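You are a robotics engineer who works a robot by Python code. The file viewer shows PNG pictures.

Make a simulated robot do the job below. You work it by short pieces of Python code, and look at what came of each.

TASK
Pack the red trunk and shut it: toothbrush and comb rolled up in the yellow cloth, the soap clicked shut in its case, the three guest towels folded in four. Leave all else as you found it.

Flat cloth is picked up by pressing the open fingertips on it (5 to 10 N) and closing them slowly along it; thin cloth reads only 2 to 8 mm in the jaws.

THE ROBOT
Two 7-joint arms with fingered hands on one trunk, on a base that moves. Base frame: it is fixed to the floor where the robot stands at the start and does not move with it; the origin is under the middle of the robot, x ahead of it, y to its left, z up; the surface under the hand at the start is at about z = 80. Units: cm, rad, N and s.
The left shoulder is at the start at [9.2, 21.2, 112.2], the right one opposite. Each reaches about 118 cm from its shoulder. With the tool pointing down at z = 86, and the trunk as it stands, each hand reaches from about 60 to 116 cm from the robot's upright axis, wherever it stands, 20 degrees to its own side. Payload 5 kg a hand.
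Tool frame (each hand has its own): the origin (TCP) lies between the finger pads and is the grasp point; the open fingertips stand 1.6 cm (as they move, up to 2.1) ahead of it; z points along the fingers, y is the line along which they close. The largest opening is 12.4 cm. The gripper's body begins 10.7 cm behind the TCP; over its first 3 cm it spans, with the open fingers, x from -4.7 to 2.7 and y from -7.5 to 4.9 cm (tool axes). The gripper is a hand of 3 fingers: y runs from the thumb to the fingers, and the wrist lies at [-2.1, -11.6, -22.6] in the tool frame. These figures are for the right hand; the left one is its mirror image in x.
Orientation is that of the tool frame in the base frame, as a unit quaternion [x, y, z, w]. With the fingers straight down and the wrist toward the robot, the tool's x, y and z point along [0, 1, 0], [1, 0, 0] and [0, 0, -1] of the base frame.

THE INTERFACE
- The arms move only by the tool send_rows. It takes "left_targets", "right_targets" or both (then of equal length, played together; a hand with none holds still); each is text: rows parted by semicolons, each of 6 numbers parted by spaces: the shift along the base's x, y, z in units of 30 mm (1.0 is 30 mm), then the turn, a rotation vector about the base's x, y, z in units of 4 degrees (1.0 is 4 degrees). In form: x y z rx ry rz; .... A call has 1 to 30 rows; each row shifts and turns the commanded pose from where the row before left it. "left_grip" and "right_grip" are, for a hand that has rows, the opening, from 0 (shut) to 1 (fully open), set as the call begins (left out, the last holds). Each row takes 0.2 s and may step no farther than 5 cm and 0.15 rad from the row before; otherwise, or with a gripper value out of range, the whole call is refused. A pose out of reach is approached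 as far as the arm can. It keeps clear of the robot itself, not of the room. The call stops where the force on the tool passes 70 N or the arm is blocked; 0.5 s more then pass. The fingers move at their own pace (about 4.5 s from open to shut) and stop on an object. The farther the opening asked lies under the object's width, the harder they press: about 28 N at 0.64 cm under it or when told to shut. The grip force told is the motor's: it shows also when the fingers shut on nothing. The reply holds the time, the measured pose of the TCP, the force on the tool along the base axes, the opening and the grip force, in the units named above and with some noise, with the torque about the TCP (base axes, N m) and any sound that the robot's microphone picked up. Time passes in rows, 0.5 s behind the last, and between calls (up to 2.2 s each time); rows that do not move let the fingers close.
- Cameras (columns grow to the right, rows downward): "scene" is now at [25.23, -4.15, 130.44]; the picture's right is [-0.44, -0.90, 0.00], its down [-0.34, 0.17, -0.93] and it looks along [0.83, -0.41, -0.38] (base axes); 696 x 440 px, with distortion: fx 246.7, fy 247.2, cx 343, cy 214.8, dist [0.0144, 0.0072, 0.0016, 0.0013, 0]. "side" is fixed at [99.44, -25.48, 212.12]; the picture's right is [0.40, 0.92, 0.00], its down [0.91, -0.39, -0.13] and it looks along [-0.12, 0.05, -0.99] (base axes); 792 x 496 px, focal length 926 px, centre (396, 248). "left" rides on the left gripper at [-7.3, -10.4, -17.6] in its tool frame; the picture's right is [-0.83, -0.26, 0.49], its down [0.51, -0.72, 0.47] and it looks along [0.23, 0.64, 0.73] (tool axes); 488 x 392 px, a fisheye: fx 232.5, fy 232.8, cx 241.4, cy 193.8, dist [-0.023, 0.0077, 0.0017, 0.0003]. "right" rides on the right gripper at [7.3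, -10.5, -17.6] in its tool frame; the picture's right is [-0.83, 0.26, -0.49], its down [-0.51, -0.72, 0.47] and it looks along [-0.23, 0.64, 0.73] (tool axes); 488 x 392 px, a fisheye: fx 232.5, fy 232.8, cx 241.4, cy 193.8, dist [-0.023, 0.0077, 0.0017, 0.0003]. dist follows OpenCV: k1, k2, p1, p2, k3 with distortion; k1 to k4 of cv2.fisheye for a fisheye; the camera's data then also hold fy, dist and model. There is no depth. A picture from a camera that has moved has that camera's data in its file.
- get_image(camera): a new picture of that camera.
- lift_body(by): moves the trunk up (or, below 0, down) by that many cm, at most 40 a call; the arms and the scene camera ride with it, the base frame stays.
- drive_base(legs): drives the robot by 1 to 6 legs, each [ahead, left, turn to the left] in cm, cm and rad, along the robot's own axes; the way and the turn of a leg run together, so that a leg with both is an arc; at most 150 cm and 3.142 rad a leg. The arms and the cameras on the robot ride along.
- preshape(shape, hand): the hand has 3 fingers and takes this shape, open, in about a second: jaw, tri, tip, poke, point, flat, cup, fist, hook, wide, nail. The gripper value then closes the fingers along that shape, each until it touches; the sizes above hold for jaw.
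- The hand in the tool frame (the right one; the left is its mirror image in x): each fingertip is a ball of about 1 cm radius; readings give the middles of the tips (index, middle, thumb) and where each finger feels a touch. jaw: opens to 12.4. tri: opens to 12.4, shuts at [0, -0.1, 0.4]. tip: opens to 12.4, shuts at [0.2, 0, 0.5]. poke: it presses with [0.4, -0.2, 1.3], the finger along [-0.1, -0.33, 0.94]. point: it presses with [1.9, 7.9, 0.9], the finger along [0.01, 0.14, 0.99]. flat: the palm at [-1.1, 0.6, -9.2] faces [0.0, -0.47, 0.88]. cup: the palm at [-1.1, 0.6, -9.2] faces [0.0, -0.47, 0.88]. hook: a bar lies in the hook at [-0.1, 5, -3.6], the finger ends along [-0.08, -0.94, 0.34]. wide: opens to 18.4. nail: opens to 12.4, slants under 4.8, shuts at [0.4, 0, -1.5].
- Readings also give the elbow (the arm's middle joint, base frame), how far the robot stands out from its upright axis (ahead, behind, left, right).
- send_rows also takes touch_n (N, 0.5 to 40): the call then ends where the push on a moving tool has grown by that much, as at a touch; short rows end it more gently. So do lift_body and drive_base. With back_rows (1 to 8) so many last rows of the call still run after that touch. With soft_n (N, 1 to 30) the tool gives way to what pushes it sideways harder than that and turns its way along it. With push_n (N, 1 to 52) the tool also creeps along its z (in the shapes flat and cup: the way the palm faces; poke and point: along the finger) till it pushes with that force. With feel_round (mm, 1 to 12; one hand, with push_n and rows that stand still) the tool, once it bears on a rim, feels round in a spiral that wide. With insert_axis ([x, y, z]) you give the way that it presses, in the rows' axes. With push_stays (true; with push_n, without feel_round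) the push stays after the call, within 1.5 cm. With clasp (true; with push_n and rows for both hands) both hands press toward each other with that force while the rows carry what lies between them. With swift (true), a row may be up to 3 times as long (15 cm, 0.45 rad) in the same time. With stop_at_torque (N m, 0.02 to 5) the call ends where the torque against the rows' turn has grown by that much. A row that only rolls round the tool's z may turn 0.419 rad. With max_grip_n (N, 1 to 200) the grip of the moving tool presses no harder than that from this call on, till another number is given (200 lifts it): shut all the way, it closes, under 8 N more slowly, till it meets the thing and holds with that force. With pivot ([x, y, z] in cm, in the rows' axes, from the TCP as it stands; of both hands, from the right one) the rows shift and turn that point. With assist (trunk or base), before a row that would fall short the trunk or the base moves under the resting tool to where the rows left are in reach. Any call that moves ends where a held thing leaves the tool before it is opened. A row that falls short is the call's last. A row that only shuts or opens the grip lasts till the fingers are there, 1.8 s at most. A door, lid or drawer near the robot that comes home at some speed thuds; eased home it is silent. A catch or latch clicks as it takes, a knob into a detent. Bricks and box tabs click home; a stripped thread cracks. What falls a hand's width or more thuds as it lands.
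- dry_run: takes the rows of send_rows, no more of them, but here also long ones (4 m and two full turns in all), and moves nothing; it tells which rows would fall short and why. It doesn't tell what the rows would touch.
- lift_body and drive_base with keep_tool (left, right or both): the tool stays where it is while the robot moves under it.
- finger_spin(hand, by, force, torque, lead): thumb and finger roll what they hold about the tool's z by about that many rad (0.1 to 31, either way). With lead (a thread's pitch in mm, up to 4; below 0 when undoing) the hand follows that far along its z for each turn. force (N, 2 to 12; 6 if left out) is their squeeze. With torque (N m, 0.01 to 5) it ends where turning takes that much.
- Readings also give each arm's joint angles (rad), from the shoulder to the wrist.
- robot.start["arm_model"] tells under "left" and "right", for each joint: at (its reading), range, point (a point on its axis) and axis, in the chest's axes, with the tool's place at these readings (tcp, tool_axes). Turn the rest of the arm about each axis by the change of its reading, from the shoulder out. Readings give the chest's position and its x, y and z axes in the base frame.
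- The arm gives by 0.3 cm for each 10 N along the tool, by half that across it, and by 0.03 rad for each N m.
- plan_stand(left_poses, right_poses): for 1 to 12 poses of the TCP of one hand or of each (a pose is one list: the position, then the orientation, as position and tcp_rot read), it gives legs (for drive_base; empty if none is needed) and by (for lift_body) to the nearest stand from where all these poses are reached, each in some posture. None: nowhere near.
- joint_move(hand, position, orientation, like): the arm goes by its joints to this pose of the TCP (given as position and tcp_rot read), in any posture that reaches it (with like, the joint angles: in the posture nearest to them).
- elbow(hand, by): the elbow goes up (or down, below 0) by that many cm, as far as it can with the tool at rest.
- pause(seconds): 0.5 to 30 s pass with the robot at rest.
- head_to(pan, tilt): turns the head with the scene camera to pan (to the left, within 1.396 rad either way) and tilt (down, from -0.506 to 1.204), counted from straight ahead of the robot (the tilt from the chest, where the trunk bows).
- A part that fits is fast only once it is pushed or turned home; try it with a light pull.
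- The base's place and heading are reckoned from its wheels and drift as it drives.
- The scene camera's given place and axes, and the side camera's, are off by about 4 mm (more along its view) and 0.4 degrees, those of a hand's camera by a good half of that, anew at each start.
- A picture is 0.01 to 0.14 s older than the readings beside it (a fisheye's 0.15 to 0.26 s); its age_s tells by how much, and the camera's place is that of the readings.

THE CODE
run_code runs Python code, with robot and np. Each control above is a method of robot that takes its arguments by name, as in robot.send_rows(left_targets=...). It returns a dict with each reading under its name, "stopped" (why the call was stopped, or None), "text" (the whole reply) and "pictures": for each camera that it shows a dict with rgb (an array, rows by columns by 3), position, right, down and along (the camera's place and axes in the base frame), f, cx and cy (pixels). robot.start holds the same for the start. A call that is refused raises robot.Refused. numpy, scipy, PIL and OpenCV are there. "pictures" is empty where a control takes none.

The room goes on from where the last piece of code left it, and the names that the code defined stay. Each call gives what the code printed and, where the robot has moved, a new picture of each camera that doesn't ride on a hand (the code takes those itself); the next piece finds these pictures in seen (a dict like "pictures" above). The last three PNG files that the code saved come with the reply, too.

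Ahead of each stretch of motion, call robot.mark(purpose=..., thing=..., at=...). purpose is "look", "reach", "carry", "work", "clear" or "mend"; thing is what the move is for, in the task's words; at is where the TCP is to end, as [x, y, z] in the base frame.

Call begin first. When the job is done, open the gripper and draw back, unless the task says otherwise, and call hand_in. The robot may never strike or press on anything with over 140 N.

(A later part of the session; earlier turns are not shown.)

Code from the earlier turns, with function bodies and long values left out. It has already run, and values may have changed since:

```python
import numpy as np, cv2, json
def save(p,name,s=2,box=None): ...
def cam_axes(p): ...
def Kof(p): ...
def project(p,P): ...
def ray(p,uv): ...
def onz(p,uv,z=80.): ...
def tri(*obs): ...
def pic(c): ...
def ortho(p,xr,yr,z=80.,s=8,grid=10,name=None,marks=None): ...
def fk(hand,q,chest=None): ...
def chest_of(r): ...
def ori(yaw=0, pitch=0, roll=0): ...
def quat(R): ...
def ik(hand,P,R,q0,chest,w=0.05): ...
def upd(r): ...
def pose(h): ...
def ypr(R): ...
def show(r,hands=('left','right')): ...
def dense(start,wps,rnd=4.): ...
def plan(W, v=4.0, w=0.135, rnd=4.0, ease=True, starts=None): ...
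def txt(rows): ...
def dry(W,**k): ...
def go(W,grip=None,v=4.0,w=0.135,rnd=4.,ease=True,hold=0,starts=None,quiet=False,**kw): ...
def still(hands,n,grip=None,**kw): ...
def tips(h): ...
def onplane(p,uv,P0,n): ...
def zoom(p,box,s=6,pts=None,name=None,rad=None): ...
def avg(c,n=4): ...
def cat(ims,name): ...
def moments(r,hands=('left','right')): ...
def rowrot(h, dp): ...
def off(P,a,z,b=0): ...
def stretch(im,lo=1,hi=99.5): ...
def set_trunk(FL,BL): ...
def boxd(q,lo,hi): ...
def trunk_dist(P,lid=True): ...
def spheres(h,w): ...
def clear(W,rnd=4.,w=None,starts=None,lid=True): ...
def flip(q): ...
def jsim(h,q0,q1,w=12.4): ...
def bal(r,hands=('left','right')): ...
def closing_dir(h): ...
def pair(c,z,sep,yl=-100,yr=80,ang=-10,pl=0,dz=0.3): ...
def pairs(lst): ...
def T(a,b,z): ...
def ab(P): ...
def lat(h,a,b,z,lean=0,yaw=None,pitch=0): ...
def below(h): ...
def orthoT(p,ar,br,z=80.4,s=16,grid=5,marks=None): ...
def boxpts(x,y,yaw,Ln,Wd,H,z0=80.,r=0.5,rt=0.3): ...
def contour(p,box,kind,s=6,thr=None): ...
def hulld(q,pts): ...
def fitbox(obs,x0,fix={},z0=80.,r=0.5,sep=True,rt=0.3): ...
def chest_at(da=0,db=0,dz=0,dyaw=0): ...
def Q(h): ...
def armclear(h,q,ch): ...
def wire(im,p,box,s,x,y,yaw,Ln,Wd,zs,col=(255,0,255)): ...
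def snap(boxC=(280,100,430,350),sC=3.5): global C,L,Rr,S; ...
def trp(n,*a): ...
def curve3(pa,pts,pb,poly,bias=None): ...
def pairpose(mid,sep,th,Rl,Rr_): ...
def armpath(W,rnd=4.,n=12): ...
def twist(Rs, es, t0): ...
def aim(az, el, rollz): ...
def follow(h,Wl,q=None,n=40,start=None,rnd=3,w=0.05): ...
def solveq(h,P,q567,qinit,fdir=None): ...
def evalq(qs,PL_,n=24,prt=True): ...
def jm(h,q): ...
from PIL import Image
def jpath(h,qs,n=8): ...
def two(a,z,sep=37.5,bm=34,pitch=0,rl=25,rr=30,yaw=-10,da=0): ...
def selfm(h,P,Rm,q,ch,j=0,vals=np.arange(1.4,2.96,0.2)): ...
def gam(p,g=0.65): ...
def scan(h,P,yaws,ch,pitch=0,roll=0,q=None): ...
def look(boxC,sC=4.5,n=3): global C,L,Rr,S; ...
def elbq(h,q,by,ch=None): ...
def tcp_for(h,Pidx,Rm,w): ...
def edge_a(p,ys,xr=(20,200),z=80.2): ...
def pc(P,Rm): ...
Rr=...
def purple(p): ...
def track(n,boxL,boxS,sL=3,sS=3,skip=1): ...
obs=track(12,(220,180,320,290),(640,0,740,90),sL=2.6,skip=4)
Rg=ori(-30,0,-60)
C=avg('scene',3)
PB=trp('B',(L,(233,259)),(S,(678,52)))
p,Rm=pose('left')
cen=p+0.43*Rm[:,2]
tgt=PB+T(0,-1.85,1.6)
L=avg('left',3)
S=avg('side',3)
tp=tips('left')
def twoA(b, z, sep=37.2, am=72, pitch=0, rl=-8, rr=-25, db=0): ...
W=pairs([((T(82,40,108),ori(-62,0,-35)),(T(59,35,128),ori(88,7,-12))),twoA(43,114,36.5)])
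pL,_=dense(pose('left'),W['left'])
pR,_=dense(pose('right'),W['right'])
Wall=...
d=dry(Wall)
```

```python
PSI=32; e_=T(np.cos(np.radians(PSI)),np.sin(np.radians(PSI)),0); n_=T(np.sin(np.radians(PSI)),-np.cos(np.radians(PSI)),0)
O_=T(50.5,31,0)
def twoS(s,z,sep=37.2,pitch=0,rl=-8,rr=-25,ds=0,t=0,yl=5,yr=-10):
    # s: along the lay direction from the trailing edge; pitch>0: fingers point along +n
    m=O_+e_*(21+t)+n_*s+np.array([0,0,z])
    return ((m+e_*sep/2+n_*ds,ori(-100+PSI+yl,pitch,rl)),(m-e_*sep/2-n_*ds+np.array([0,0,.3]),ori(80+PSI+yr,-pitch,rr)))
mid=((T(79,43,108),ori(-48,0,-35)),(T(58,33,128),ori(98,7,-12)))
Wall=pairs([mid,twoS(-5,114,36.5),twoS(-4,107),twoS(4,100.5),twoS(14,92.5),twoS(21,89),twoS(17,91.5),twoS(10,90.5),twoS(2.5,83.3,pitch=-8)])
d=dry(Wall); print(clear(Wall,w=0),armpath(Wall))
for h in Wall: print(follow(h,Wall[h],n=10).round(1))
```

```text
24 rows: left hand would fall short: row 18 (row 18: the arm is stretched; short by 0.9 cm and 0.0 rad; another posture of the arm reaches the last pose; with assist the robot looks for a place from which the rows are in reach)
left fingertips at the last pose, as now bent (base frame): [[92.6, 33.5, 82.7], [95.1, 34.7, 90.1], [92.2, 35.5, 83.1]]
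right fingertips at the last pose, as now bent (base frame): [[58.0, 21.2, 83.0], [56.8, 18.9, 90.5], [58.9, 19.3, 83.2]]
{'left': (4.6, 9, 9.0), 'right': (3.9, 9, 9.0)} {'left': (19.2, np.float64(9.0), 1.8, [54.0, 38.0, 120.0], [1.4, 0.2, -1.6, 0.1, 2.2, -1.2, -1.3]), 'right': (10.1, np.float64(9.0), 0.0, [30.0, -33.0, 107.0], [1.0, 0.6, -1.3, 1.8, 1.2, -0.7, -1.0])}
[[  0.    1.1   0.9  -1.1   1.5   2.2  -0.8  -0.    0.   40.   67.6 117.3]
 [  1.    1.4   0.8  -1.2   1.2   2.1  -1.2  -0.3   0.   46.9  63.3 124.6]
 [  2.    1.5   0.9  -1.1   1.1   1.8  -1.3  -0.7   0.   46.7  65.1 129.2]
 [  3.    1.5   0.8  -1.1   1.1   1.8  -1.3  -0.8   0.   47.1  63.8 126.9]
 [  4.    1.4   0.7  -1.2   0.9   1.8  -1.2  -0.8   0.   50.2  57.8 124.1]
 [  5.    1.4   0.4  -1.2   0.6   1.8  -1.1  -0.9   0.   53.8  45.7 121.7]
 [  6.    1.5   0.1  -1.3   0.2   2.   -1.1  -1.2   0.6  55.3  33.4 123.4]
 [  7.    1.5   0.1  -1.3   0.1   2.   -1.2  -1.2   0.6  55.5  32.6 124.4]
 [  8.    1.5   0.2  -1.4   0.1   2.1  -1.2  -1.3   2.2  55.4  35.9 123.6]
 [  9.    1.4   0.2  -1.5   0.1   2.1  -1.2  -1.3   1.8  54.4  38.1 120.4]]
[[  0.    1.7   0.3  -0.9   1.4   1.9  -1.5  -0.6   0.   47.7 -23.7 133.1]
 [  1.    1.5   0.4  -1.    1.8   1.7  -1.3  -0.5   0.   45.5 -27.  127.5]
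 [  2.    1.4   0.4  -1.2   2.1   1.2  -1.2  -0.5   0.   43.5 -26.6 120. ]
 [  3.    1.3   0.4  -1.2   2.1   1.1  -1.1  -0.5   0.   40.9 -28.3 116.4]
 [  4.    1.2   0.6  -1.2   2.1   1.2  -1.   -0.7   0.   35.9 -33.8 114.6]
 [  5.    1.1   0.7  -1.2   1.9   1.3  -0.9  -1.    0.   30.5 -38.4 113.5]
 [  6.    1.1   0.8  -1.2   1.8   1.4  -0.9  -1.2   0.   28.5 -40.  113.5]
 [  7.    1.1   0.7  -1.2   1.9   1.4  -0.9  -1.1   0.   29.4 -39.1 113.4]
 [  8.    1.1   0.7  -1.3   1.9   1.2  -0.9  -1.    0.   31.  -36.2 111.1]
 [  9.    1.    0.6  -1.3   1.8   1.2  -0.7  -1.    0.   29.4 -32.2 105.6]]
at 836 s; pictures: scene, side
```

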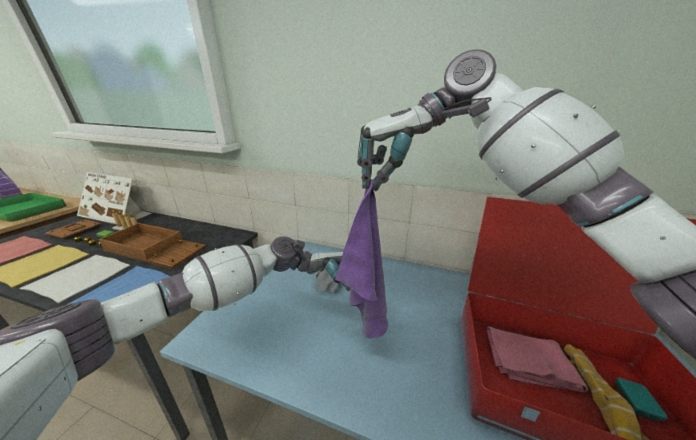

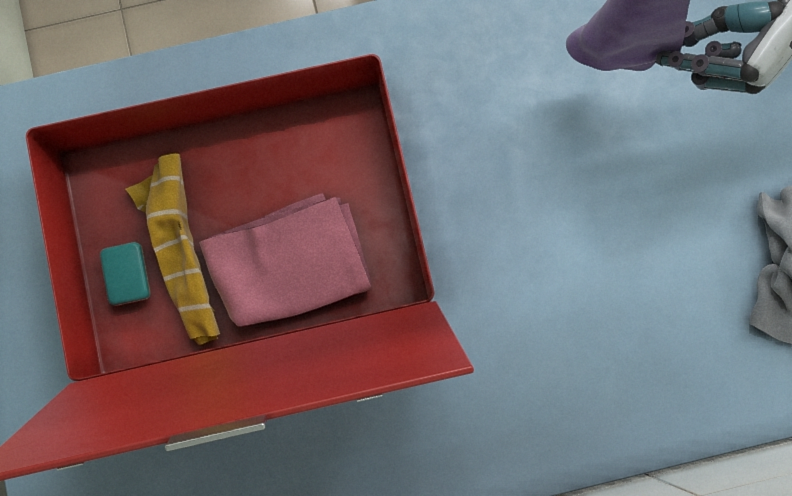

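```python
mid=((T(78.5,43,113),ori(-48,0,-35)),(T(58,33,134),ori(98,7,-12)))
W=pairs([mid,twoS(-5,125,36.6)])
pL,_=dense(pose('left'),W['left']); pR,_=dense(pose('right'),W['right']); print(np.linalg.norm(pL-pR,axis=1)[::20].round(1))
d=dry(W,v=2.5,w=0.09)
if 'every row' in d['text']:
    robot.mark(purpose='carry',thing='purple guest towel',at=[float(x) for x in twoS(-5,113)[0][0]])
    r=go(W,v=2.5,w=0.09)
    show(robot.lift_body(by=-12))
    look((220,170,450,400),4,n=2)
```

```text
[36.8 34.6 32.9 31.7 31.  30.6 30.6 31.  32.2 34.1 36.6]
15 rows: every row is in reach
left fingertips at the last pose, as now bent (base frame): [[89.5, 40.3, 124.5], [91.5, 42.4, 131.9], [89.1, 42.3, 124.6]]
right fingertips at the last pose, as now bent (base frame): [[55.5, 28.1, 124.6], [54.0, 26.9, 132.3], [56.4, 26.3, 125.1]]
t 841.9 stopped: None
  left [89.68, 41.12, 124.97] ypr [-63.    0.   -8.1] F [-1.1, -0.1, 0.3] w 0.0 gf 20.4 elb [47.89, 64.3, 134.69]
  right [55.8, 27.4, 125.35] ypr [102.   0. -25.] F [-0.2, 1.8, -0.3] w 0.0 gf 20.6 elb [46.39, -25.9, 129.0]
  > left joints allow a turn about the tool's z of: [0.873, -3.316]
  > right joints allow a turn about the tool's z of: [1.745, -2.967]
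t 844.0 stopped: None
  left [89.57, 41.12, 113.13] ypr [-63.4  -0.1  -8. ] F [-0.7, 0.1, -0.3] w 0.0 gf 19.7 elb [52.61, 61.9, 111.5]
  right [55.73, 27.46, 113.43] ypr [102.1  -0.  -25.2] F [-0.5, 1.8, -0.4] w 0.0 gf 19.7 elb [51.99, -22.7, 110.9]
at 845 s; pictures: scene, side, a.png, b.png
```

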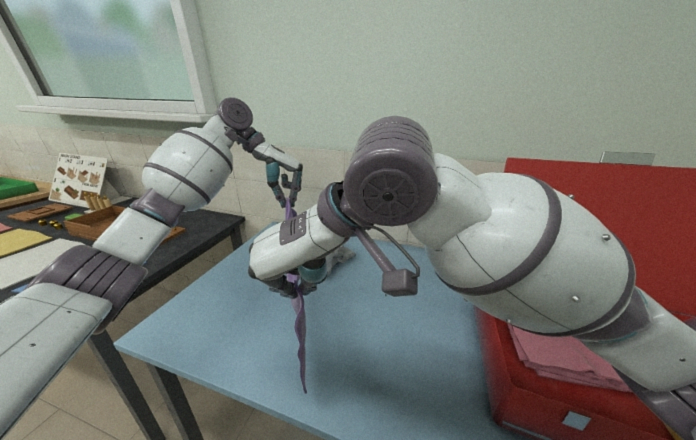

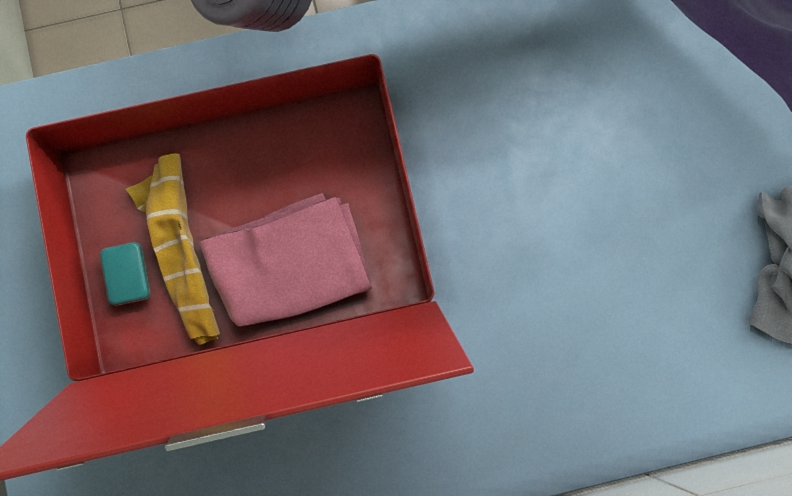

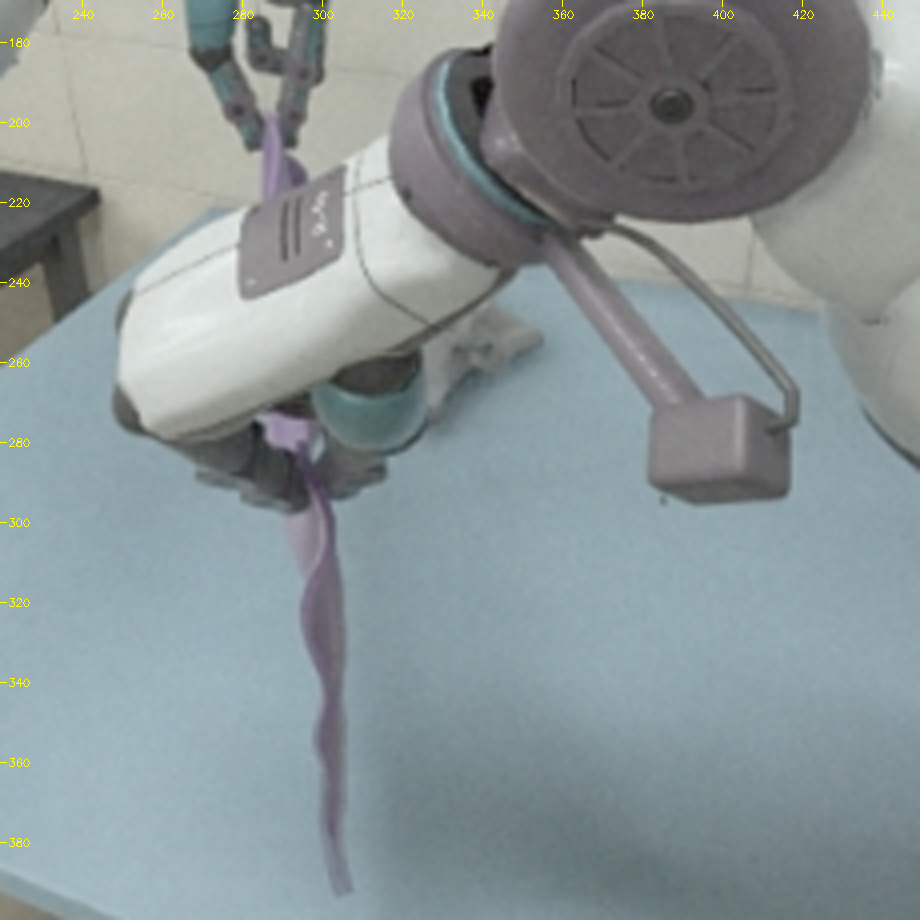

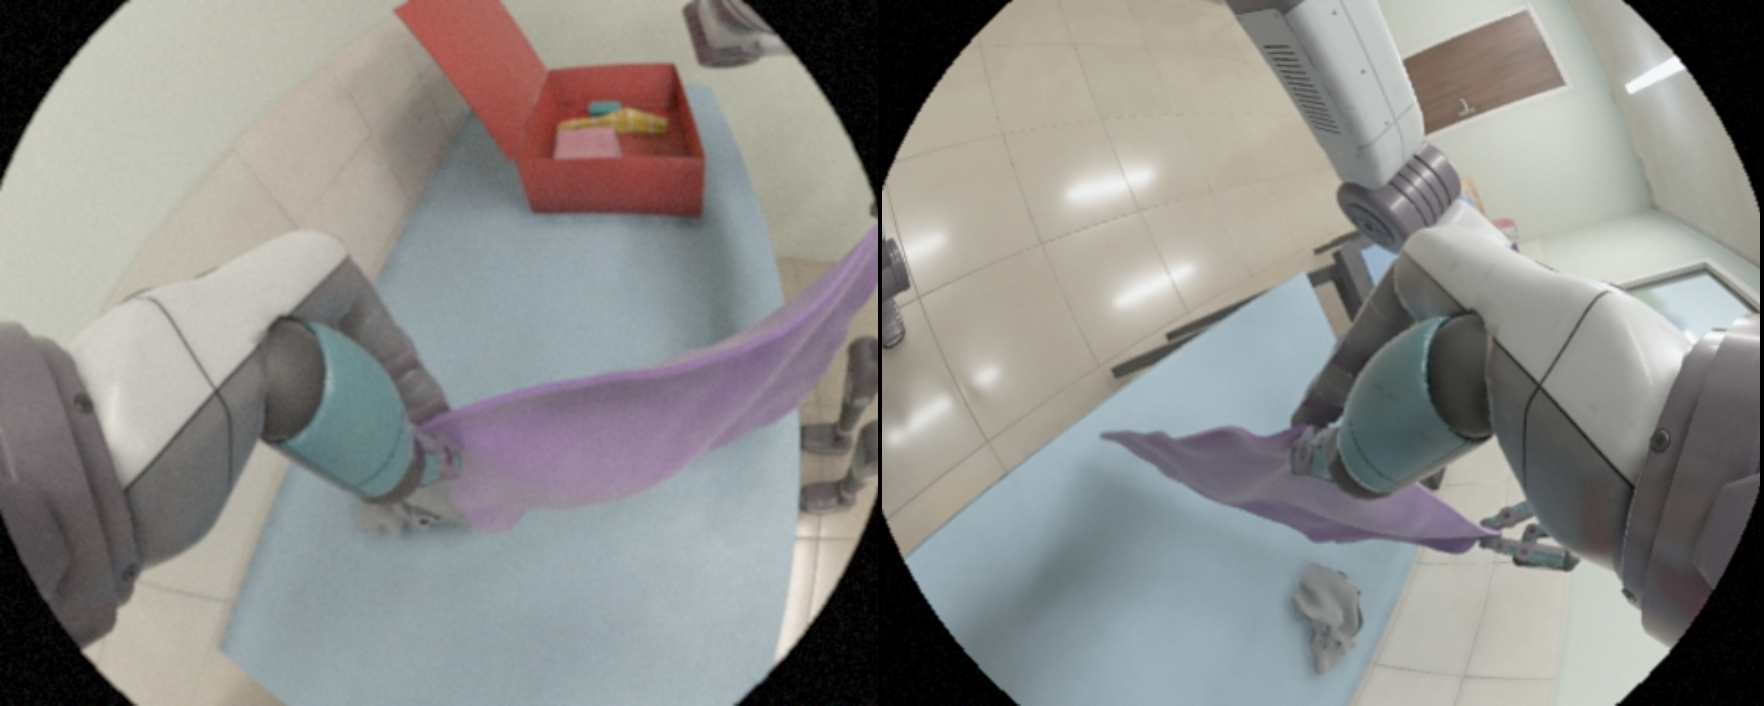

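```python
CH=chest_at(); print(CH[0])
trp('near bottom',(C,(305,392)),(Rr,((1100-882)/1.8,435/1.8)))
lay=[twoS(-4,107,37),twoS(4,100.5,37.2),twoS(14,92,37.2),twoS(22,88,37.2)]
Wall=pairs(lay+[twoS(17,91.5),twoS(10,90.5),twoS(2.5,83.3,pitch=-8)])
d=dry(Wall); print(clear(Wall,w=0),armpath(Wall))
for h in Wall:
    for row in follow(h,Wall[h],n=8): print(row.round(1),armclear(h,row[1:8],CH)[0])
```

```text
[  9.51  14.66 123.65]
near bottom [48.  35.8] 90.7 [0.22 0.22]
17 rows: every row is in reach
left fingertips at the last pose, as now bent (base frame): [[92.7, 33.5, 82.5], [95.1, 34.7, 90.0], [92.3, 35.5, 82.9]]
right fingertips at the last pose, as now bent (base frame): [[58.0, 21.0, 82.9], [56.8, 18.8, 90.4], [58.9, 19.3, 83.1]]
{'left': (4.6, 9, 7.0), 'right': (3.9, 9, 7.0)} {'left': (14.6, np.float64(7.0), 0.0, [51.0, 56.0, 101.0], [1.4, 0.6, -0.6, 1.1, 1.3, -1.5, -0.7]), 'right': (7.2, np.float64(7.0), 0.0, [34.0, -34.0, 93.0], [1.2, 0.6, -1.1, 2.1, 1.1, -1.0, -0.8])}
[  0.    1.7   0.8  -0.5   1.3   1.5  -1.8  -0.5   0.   52.5  61.9 111.5] [np.float64(62.3), np.float64(26.7)]
[  1.    1.6   0.7  -0.5   1.3   1.5  -1.7  -0.6   0.   51.7  61.7 108.6] [np.float64(61.9), np.float64(23.5)]
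[  2.    1.5   0.6  -0.6   1.2   1.4  -1.6  -0.6   0.   53.4  57.3 105.9] [np.float64(19.4), np.float64(18.9)]
[  3.    1.5   0.5  -0.6   1.1   1.3  -1.4  -0.6   0.   55.7  50.2 103.9] [np.float64(17.4), np.float64(16.9)]
[  4.    1.6   0.4  -0.7   0.9   1.3  -1.4  -0.7   0.   57.6  44.4 104.4] [np.float64(17.9), np.float64(17.4)]
[  5.    1.6   0.4  -0.7   1.    1.3  -1.4  -0.6   0.   56.6  47.9 104.1] [np.float64(17.6), np.float64(17.1)]
[  6.    1.5   0.5  -0.6   1.1   1.3  -1.4  -0.6   0.   53.9  53.  102.5] [np.float64(16.0), np.float64(15.5)]
[  7.    1.4   0.6  -0.7   1.1   1.3  -1.5  -0.7   0.   51.4  56.4 101. ] [np.float64(58.5), np.float64(14.6)]
[  0.    1.8   0.3  -1.    2.2   1.3  -1.4  -0.3   0.   51.9 -22.8 110.9] [np.float64(12.4), np.float64(11.9)]
[  1.    1.7   0.3  -1.    2.2   1.2  -1.4  -0.3   0.   49.6 -25.3 106.8] [np.float64(9.2), np.float64(8.7)]
[  2.    1.5   0.5  -1.    2.2   1.3  -1.3  -0.5   0.   43.6 -32.6 103. ] [np.float64(8.9), np.float64(8.4)]
[  3.    1.4   0.7  -1.    2.2   1.3  -1.1  -0.8   0.   35.5 -39.5 100.8] [np.float64(13.2), np.float64(11.0)]
[  4.    1.3   0.8  -1.    2.1   1.4  -1.1  -1.    0.   31.9 -42.3 101. ] [np.float64(16.0), np.float64(9.1)]
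[  5.    1.4   0.8  -1.    2.1   1.4  -1.1  -0.9   0.   34.  -40.8 100.9] [np.float64(14.4), np.float64(10.6)]
[  6.    1.4   0.7  -1.    2.2   1.2  -1.1  -0.8   0.   36.4 -37.2  98.7] [np.float64(12.0), np.float64(10.0)]
[  7.    1.2   0.6  -1.1   2.1   1.1  -1.   -0.8   0.   34.1 -33.6  92.5] [np.float64(14.0), np.float64(7.3)]
at 847 s; pictures: scene, side
```

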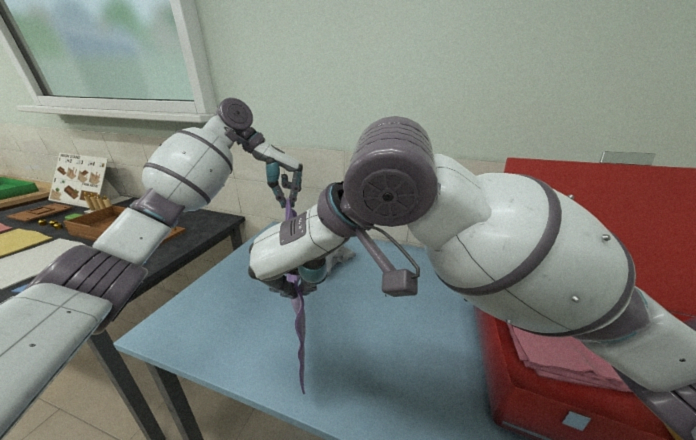

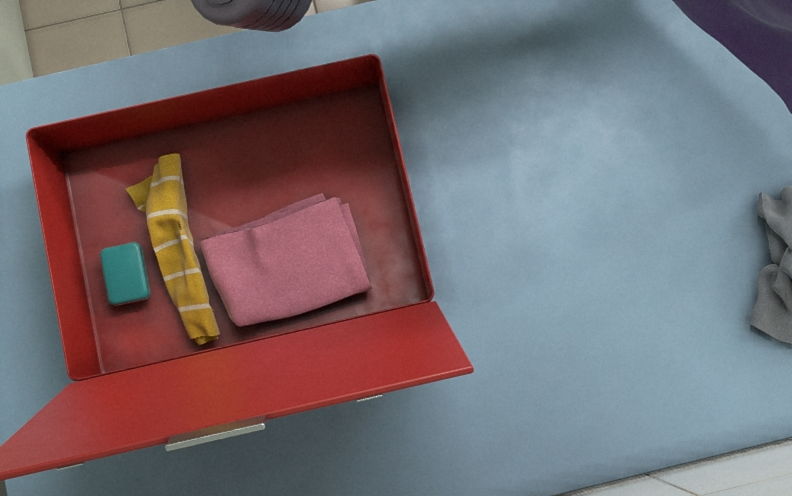

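```python
W=pairs([twoS(-4,106,37),twoS(4,99.5,37.2),twoS(14,91,37.2),twoS(22.5,87,37.2)])
print(clear(W,w=0),armpath(W))
robot.mark(purpose='work',thing='purple guest towel',at=[float(x) for x in W['left'][-1][0]])
r=go(W,v=2.4,hold=2)
look((220,220,480,420),3.5,n=3)
Image.fromarray(np.c_['1',orthoT(C,(45,105),(5,65),s=12),orthoT(S,(45,105),(5,65),s=12)]).save('c.png')
```

```text
{'left': (7.9, 9, 4.0), 'right': (4.3, 10, 4.0)} {'left': (16.4, np.float64(3.1), 0.0, [58.0, 42.0, 104.0], [1.6, 0.3, -0.7, 0.8, 1.3, -1.3, -0.7]), 'right': (7.7, np.float64(1.6), 0.0, [31.0, -43.0, 101.0], [1.3, 0.8, -1.0, 2.0, 1.4, -1.1, -1.1])}
t 851.4 stopped: None
  left [100.31, 15.75, 86.89] ypr [-62.9   0.2  -8. ] F [-1.4, 0.2, 0.3] w 0.0 gf 20.4 elb [57.8, 42.3, 103.89]
  right [65.83, 1.75, 87.24] ypr [101.9  -0.3 -24.7] F [0.3, 2.0, 0.1] w 0.0 gf 19.9 elb [30.91, -42.81, 100.8]
  > left_mean force: [-1.3, 0.03, 0.11]
  > right_mean force: [0.31, 2.05, 0.05]
  > left joints allow a turn about the tool's z of: [0.349, -2.618]
  > right joints allow a turn about the tool's z of: [3.491, -3.491]
at 851 s; pictures: scene, side, a.png, b.png, c.png
```

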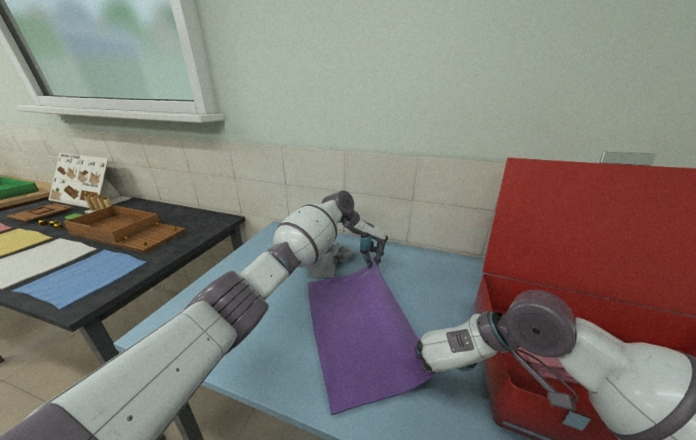

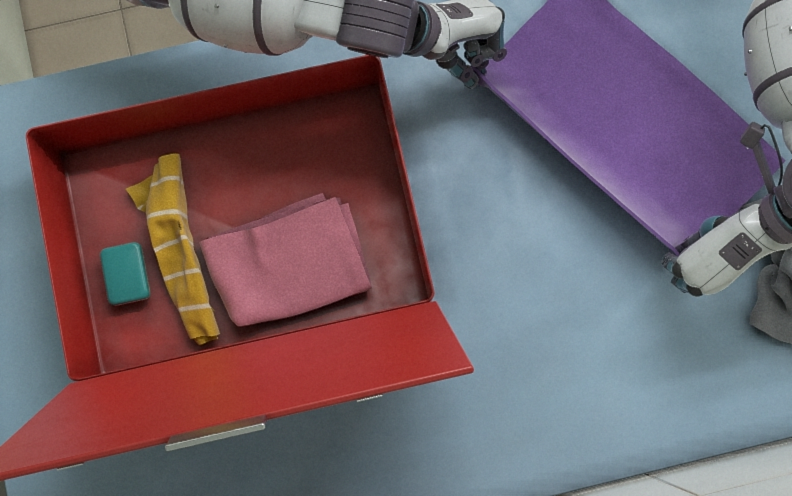

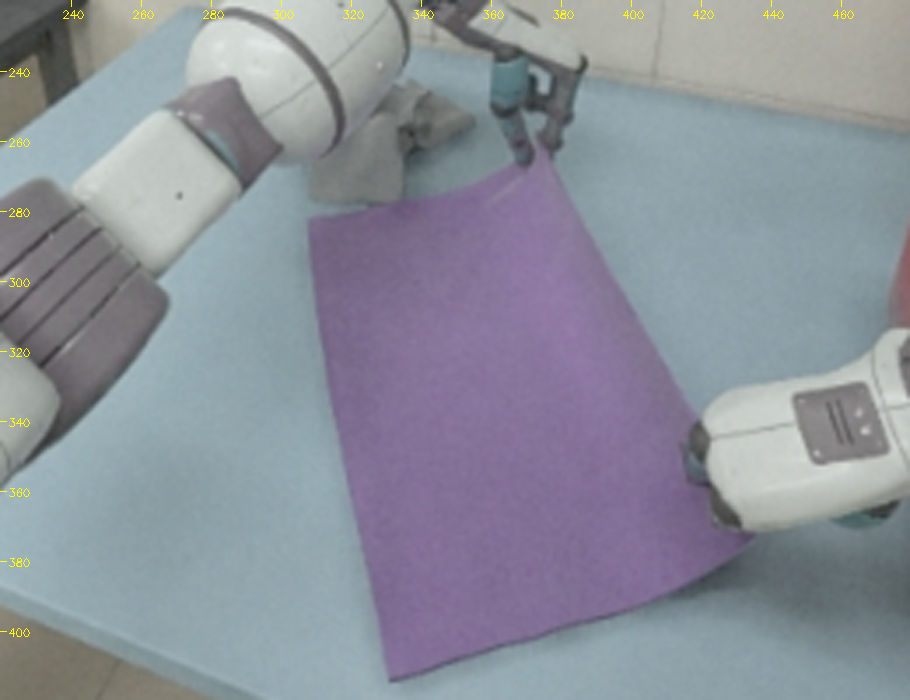

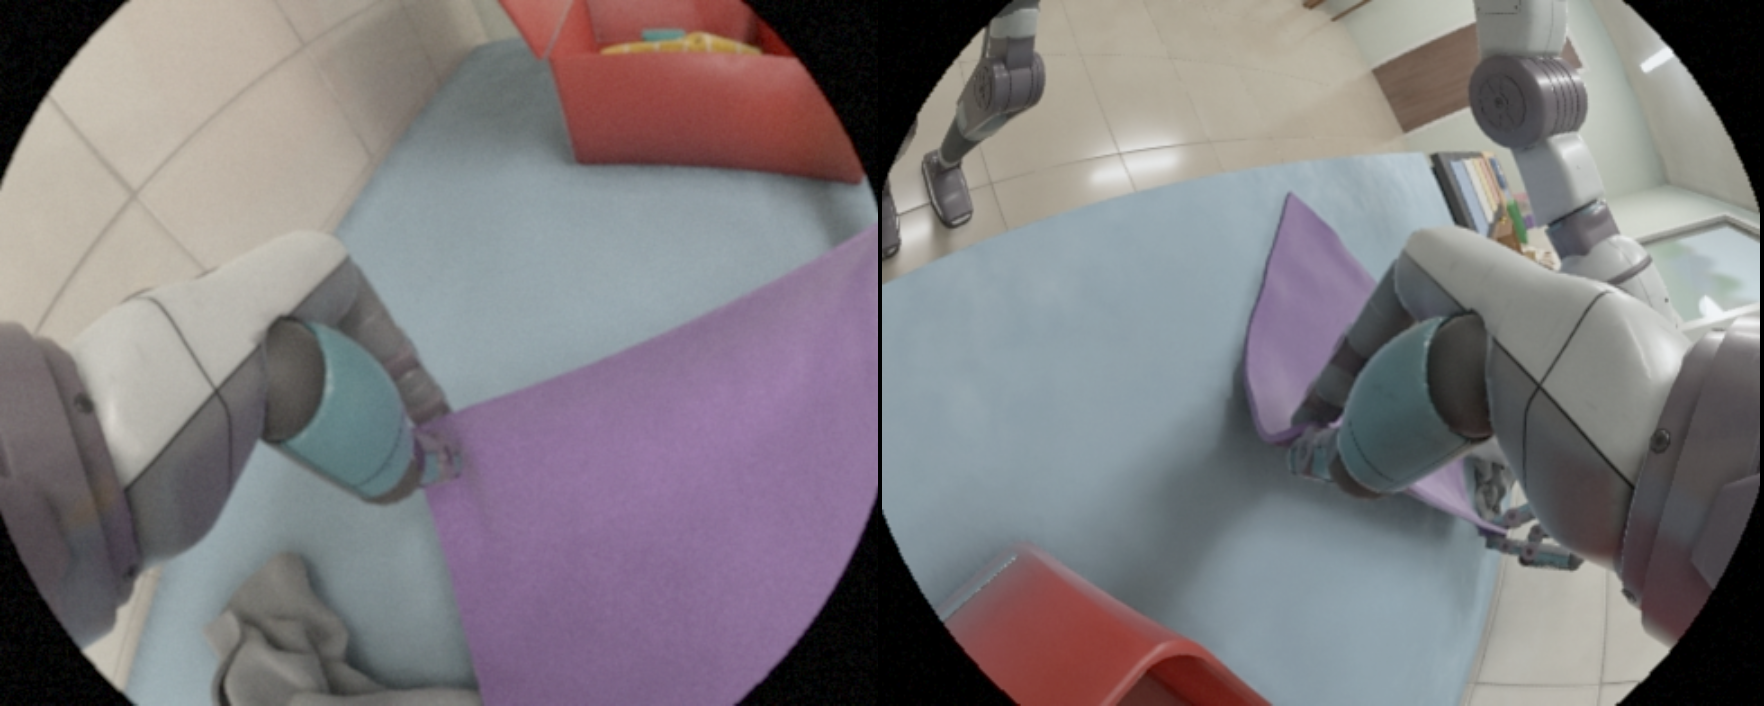

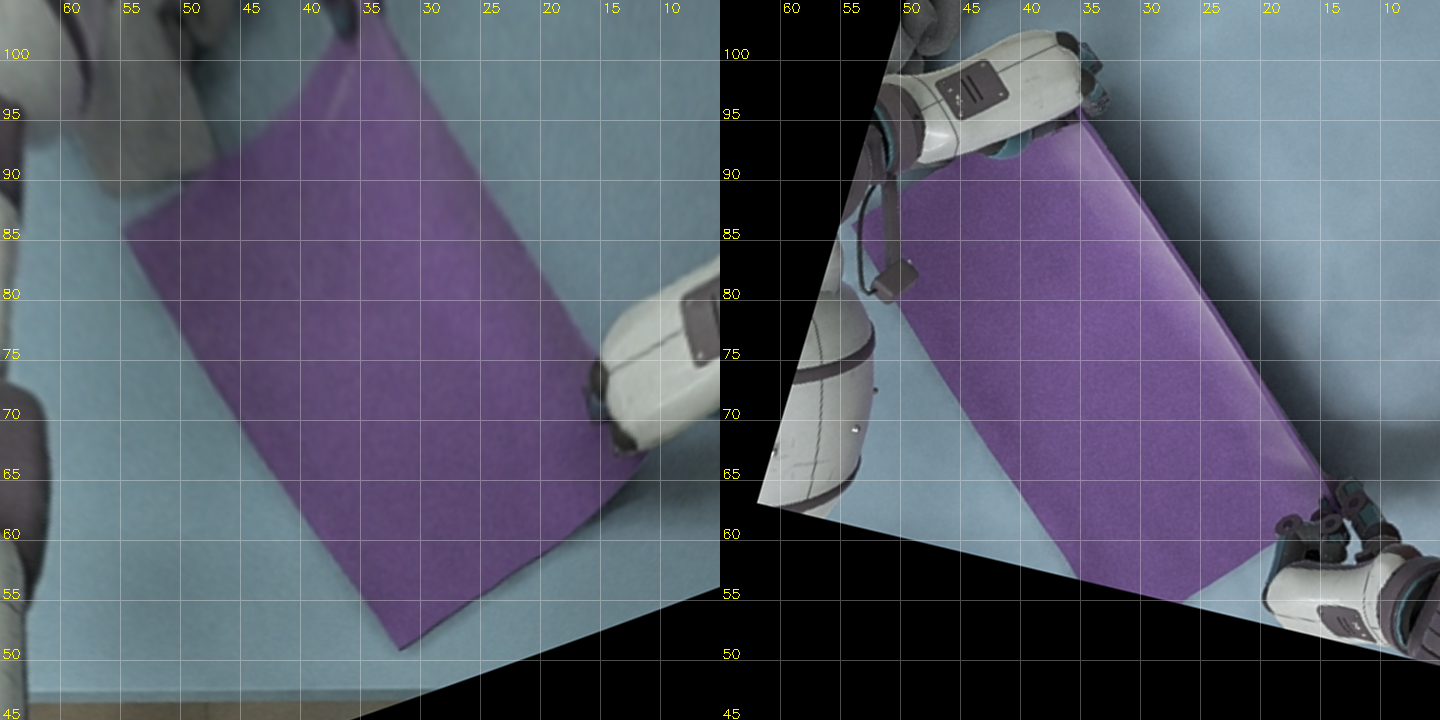

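```python
def st(P): d=np.ravel(P)-O_; return np.round([d@n_,d@e_],1)
print(st(onz(Rr,((1290-882)/1.8,191/1.8),80.6)),st(onz(C,(330.5,414),80.4)),st(onz(C,(307.5,281.5),80.4)))
W=pairs([twoS(18,90.3,37.2),twoS(10.5,90.5,37.2,pitch=3,t=.2,ds=-.2),twoS(4.8,87.5,37.2,pitch=6,t=.3,ds=-.4),twoS(2.1,83.3,37.2,pitch=8,t=.3,ds=-.4)])
d=dry(W,v=2.2); print(clear(W,w=0),armpath(W))
if 'every row' in d['text']:
    robot.mark(purpose='work',thing='purple guest towel',at=[float(x) for x in W['left'][-1][0]])
    r=go(W,v=2.2,hold=2)
    look((220,220,480,430),3.5,n=3)
    Image.fromarray(np.c_['1',orthoT(C,(45,105),(5,65),s=12),orthoT(S,(45,105),(5,65),s=12)]).save('c.png')
```

```text
[-0.8  0.5] [-0.5  0.7] [-1.5 43. ]
13 rows: every row is in reach
left fingertips at the last pose, as now bent (base frame): [[92.7, 34.2, 82.8], [94.2, 37.2, 90.0], [92.3, 36.3, 82.7]]
right fingertips at the last pose, as now bent (base frame): [[58.3, 21.0, 82.8], [56.6, 20.8, 90.5], [59.1, 19.4, 83.4]]
{'left': (3.7, 9, 4.0), 'right': (4.4, 10, 0.0)} {'left': (11.7, np.float64(4.0), 0.0, [48.0, 58.0, 97.0], [1.3, 0.6, -0.5, 1.2, 1.5, -1.3, -0.8]), 'right': (7.7, np.float64(0.0), 0.0, [40.0, -30.0, 95.0], [1.4, 0.5, -1.2, 2.1, 0.9, -1.2, -0.6])}
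t 854.6 stopped: None
  left [92.78, 35.09, 83.22] ypr [-62.8   7.7  -8.3] F [-1.1, -0.3, 0.5] w 0.0 gf 20.0 elb [47.82, 58.3, 97.18]
  right [58.52, 20.47, 83.54] ypr [101.8  -7.9 -25. ] F [0.2, 2.3, 0.2] w 0.0 gf 20.3 elb [39.71, -30.2, 95.0]
  > left_mean force: [-1.09, -0.14, 0.34]
  > right_mean force: [0.02, 2.23, 0.05]
  > left joints allow a turn about the tool's z of: [1.222, -3.84]
  > right joints allow a turn about the tool's z of: [3.316, -3.665]
at 855 s; pictures: scene, side, a.png, b.png, c.png
```

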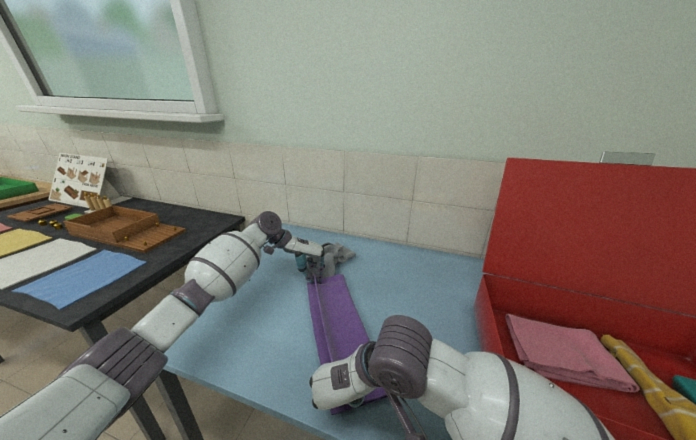

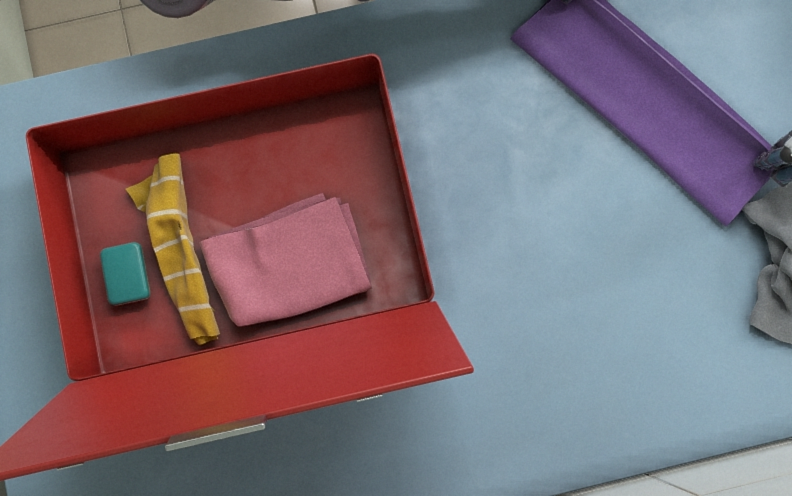

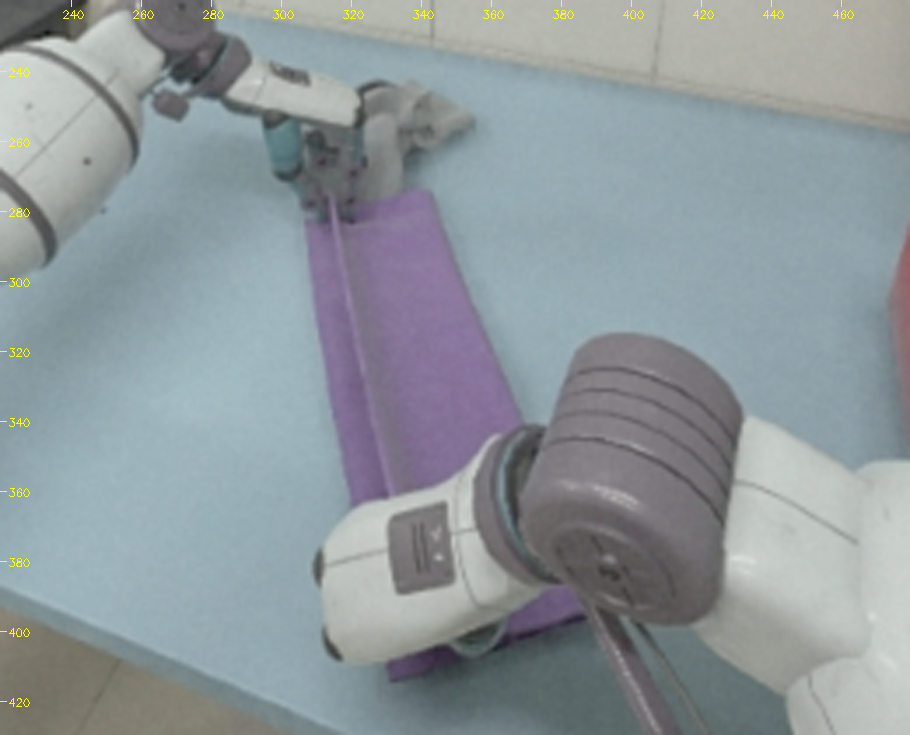

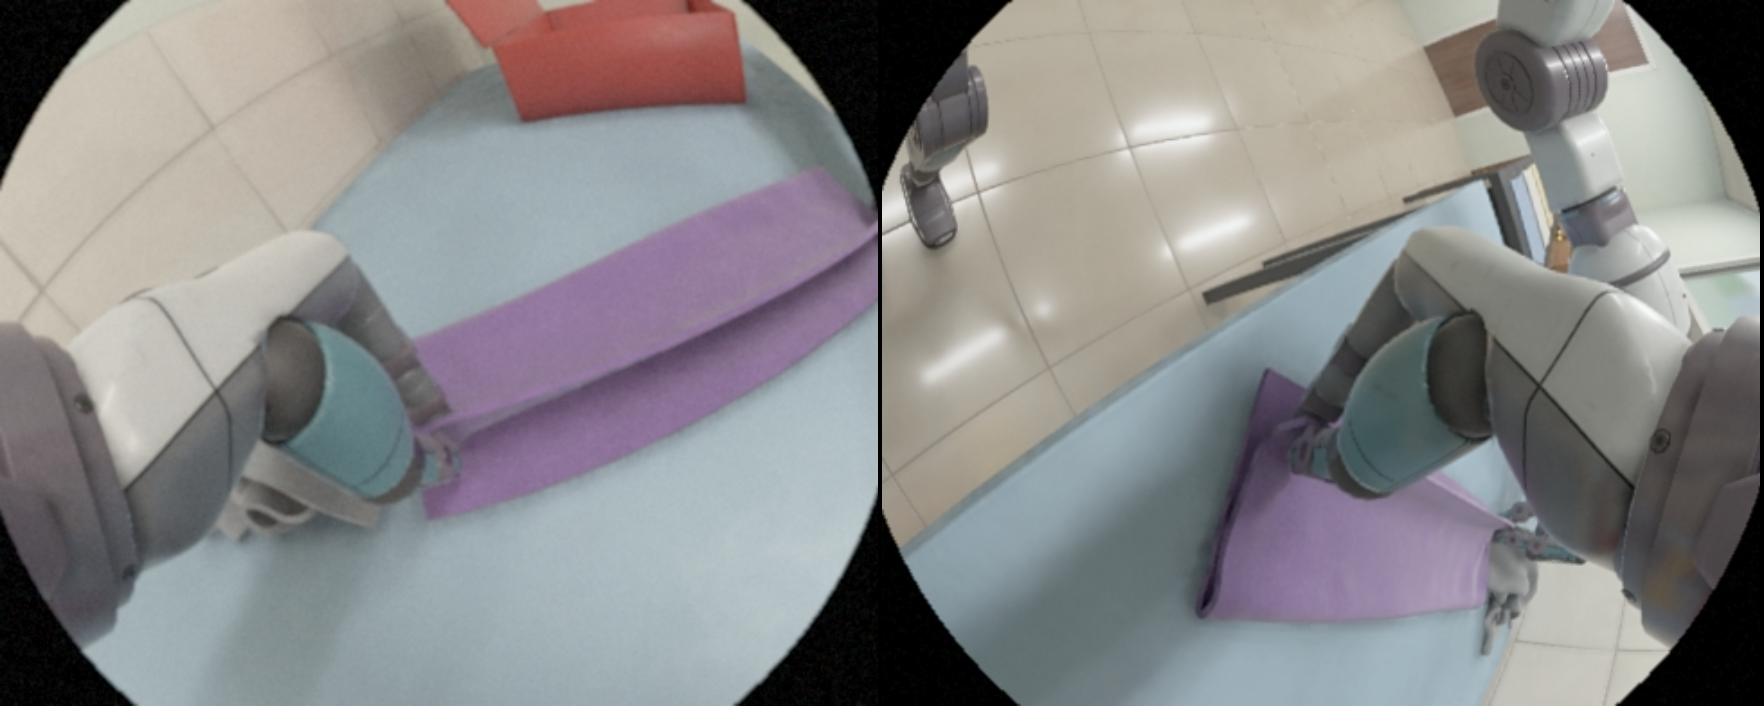

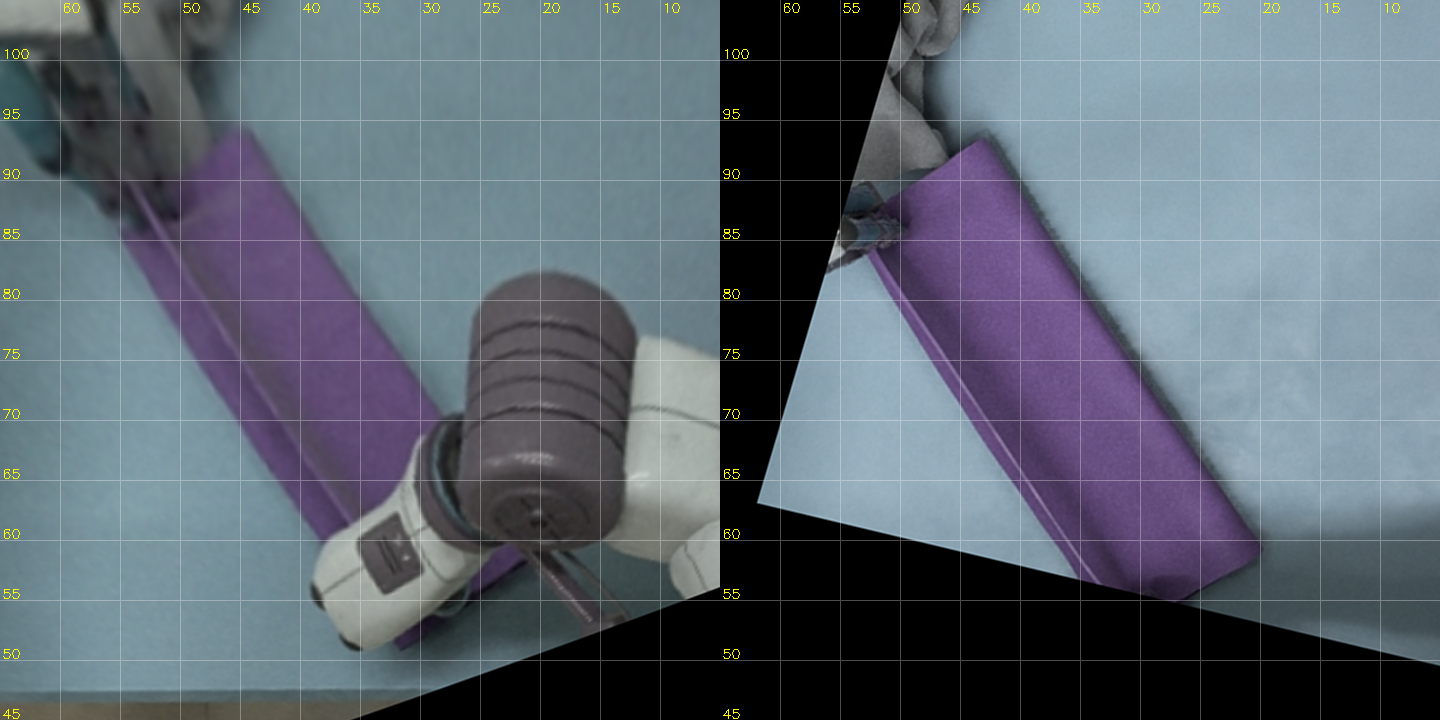

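```python
pl,Rl=pose('left'); pr,Rr_=pose('right')
robot.mark(purpose='clear',thing='purple guest towel',at=[float(x) for x in pl+T(0,8,16)])
r=still(('left','right'),4,grip={'left':4.5,'right':4.5})
Pc=O_+n_*5.8+e_*21.7
up=np.array([0,0,1.])
W={'left':[(pl+e_*1.5-n_*0.8+up*2.5,Rl),(pl+e_*2-n_*4+up*10,ori(-50,4,-5)),(T(88,68,98),ori(-20,0,0))],
   'right':[(pr-e_*1.5-n_*0.8+up*2.5,Rr_),(pr+e_*3+up*11,ori(75,-3,-14)),(Pc+up*93,ori(22,0.6,0))]}
print(clear(W,w=5),armpath(W)); d=dry(W,rnd=3)
if 'every row' in d['text']:
    r=go(W,v=3,rnd=3)
    robot.mark(purpose='reach',thing='purple guest towel',at=[float(x) for x in Pc+up*82.4])
    show(robot.preshape(shape='jaw',hand='right'),('right',))
    look((220,220,480,430),3.5,n=4)
    Image.fromarray(np.c_['1',orthoT(Rr,(45,100),(10,62),z=81,s=12),orthoT(S,(45,100),(10,62),z=81,s=12)]).save('c.png')
```

```text
t 856.4 stopped: None
  left [92.79, 35.09, 83.25] ypr [-62.8   7.7  -8.3] F [-0.7, -0.1, 0.7] w 4.7 gf 0.0 elb [47.82, 58.3, 97.18]
  right [58.52, 20.46, 83.56] ypr [101.8  -7.9 -25. ] F [-0.1, 1.8, 0.1] w 4.67 gf 0.0 elb [39.69, -30.19, 95.1]
  > left_mean force: [-0.79, -0.15, 0.67]
  > right_mean force: [-0.04, 2.06, 0.22]
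  > left joints allow a turn about the tool's z of: [1.222, -3.84]
  > right joints allow a turn about the tool's z of: [3.316, -3.665]
{'left': (3.4, 9, 0.0), 'right': (5.0, 9, 0.0)} {'left': (11.7, np.float64(0.0), 0.0, [47.0, 65.0, 105.0], [1.4, 0.8, -0.5, 1.3, 1.0, -1.3, -0.1]), 'right': (4.1, np.float64(3.0), 0.0, [47.0, -16.0, 95.0], [1.4, 0.1, -1.0, 1.8, 0.5, -1.6, 0.6])}
14 rows: every row is in reach
left fingertips at the last pose, as now bent (base frame): [[101.5, 50.5, 97.5], [98.4, 53.1, 103.7], [95.3, 52.9, 97.6]]
right fingertips at the last pose, as now bent (base frame): [[80.4, 25.8, 92.5], [77.5, 23.1, 98.7], [74.3, 23.2, 92.6]]
t 859.7 stopped: None
  left [98.47, 51.71, 98.01] ypr [-20.1  -0.1   0.1] F [-1.0, -0.3, 0.1] w 4.7 gf 0.1 elb [47.5, 65.29, 105.28]
  right [77.48, 24.48, 93.03] ypr [22.2  0.5  0.1] F [-0.1, 0.2, -0.1] w 4.67 gf 0.1 elb [46.91, -15.8, 95.59]
  > left joints allow a turn about the tool's z of: [1.222, -1.745]
  > right joints allow a turn about the tool's z of: [0.873, -3.491]
t 860.6 stopped: None
  right [77.46, 24.47, 93.01] ypr [22.3  0.6 -0. ] F [0.0, 0.5, 0.1] w 11.57 gf 0.0 elb [46.91, -15.91, 95.61]
at 862 s; pictures: scene, side, a.png, b.png, c.png
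```

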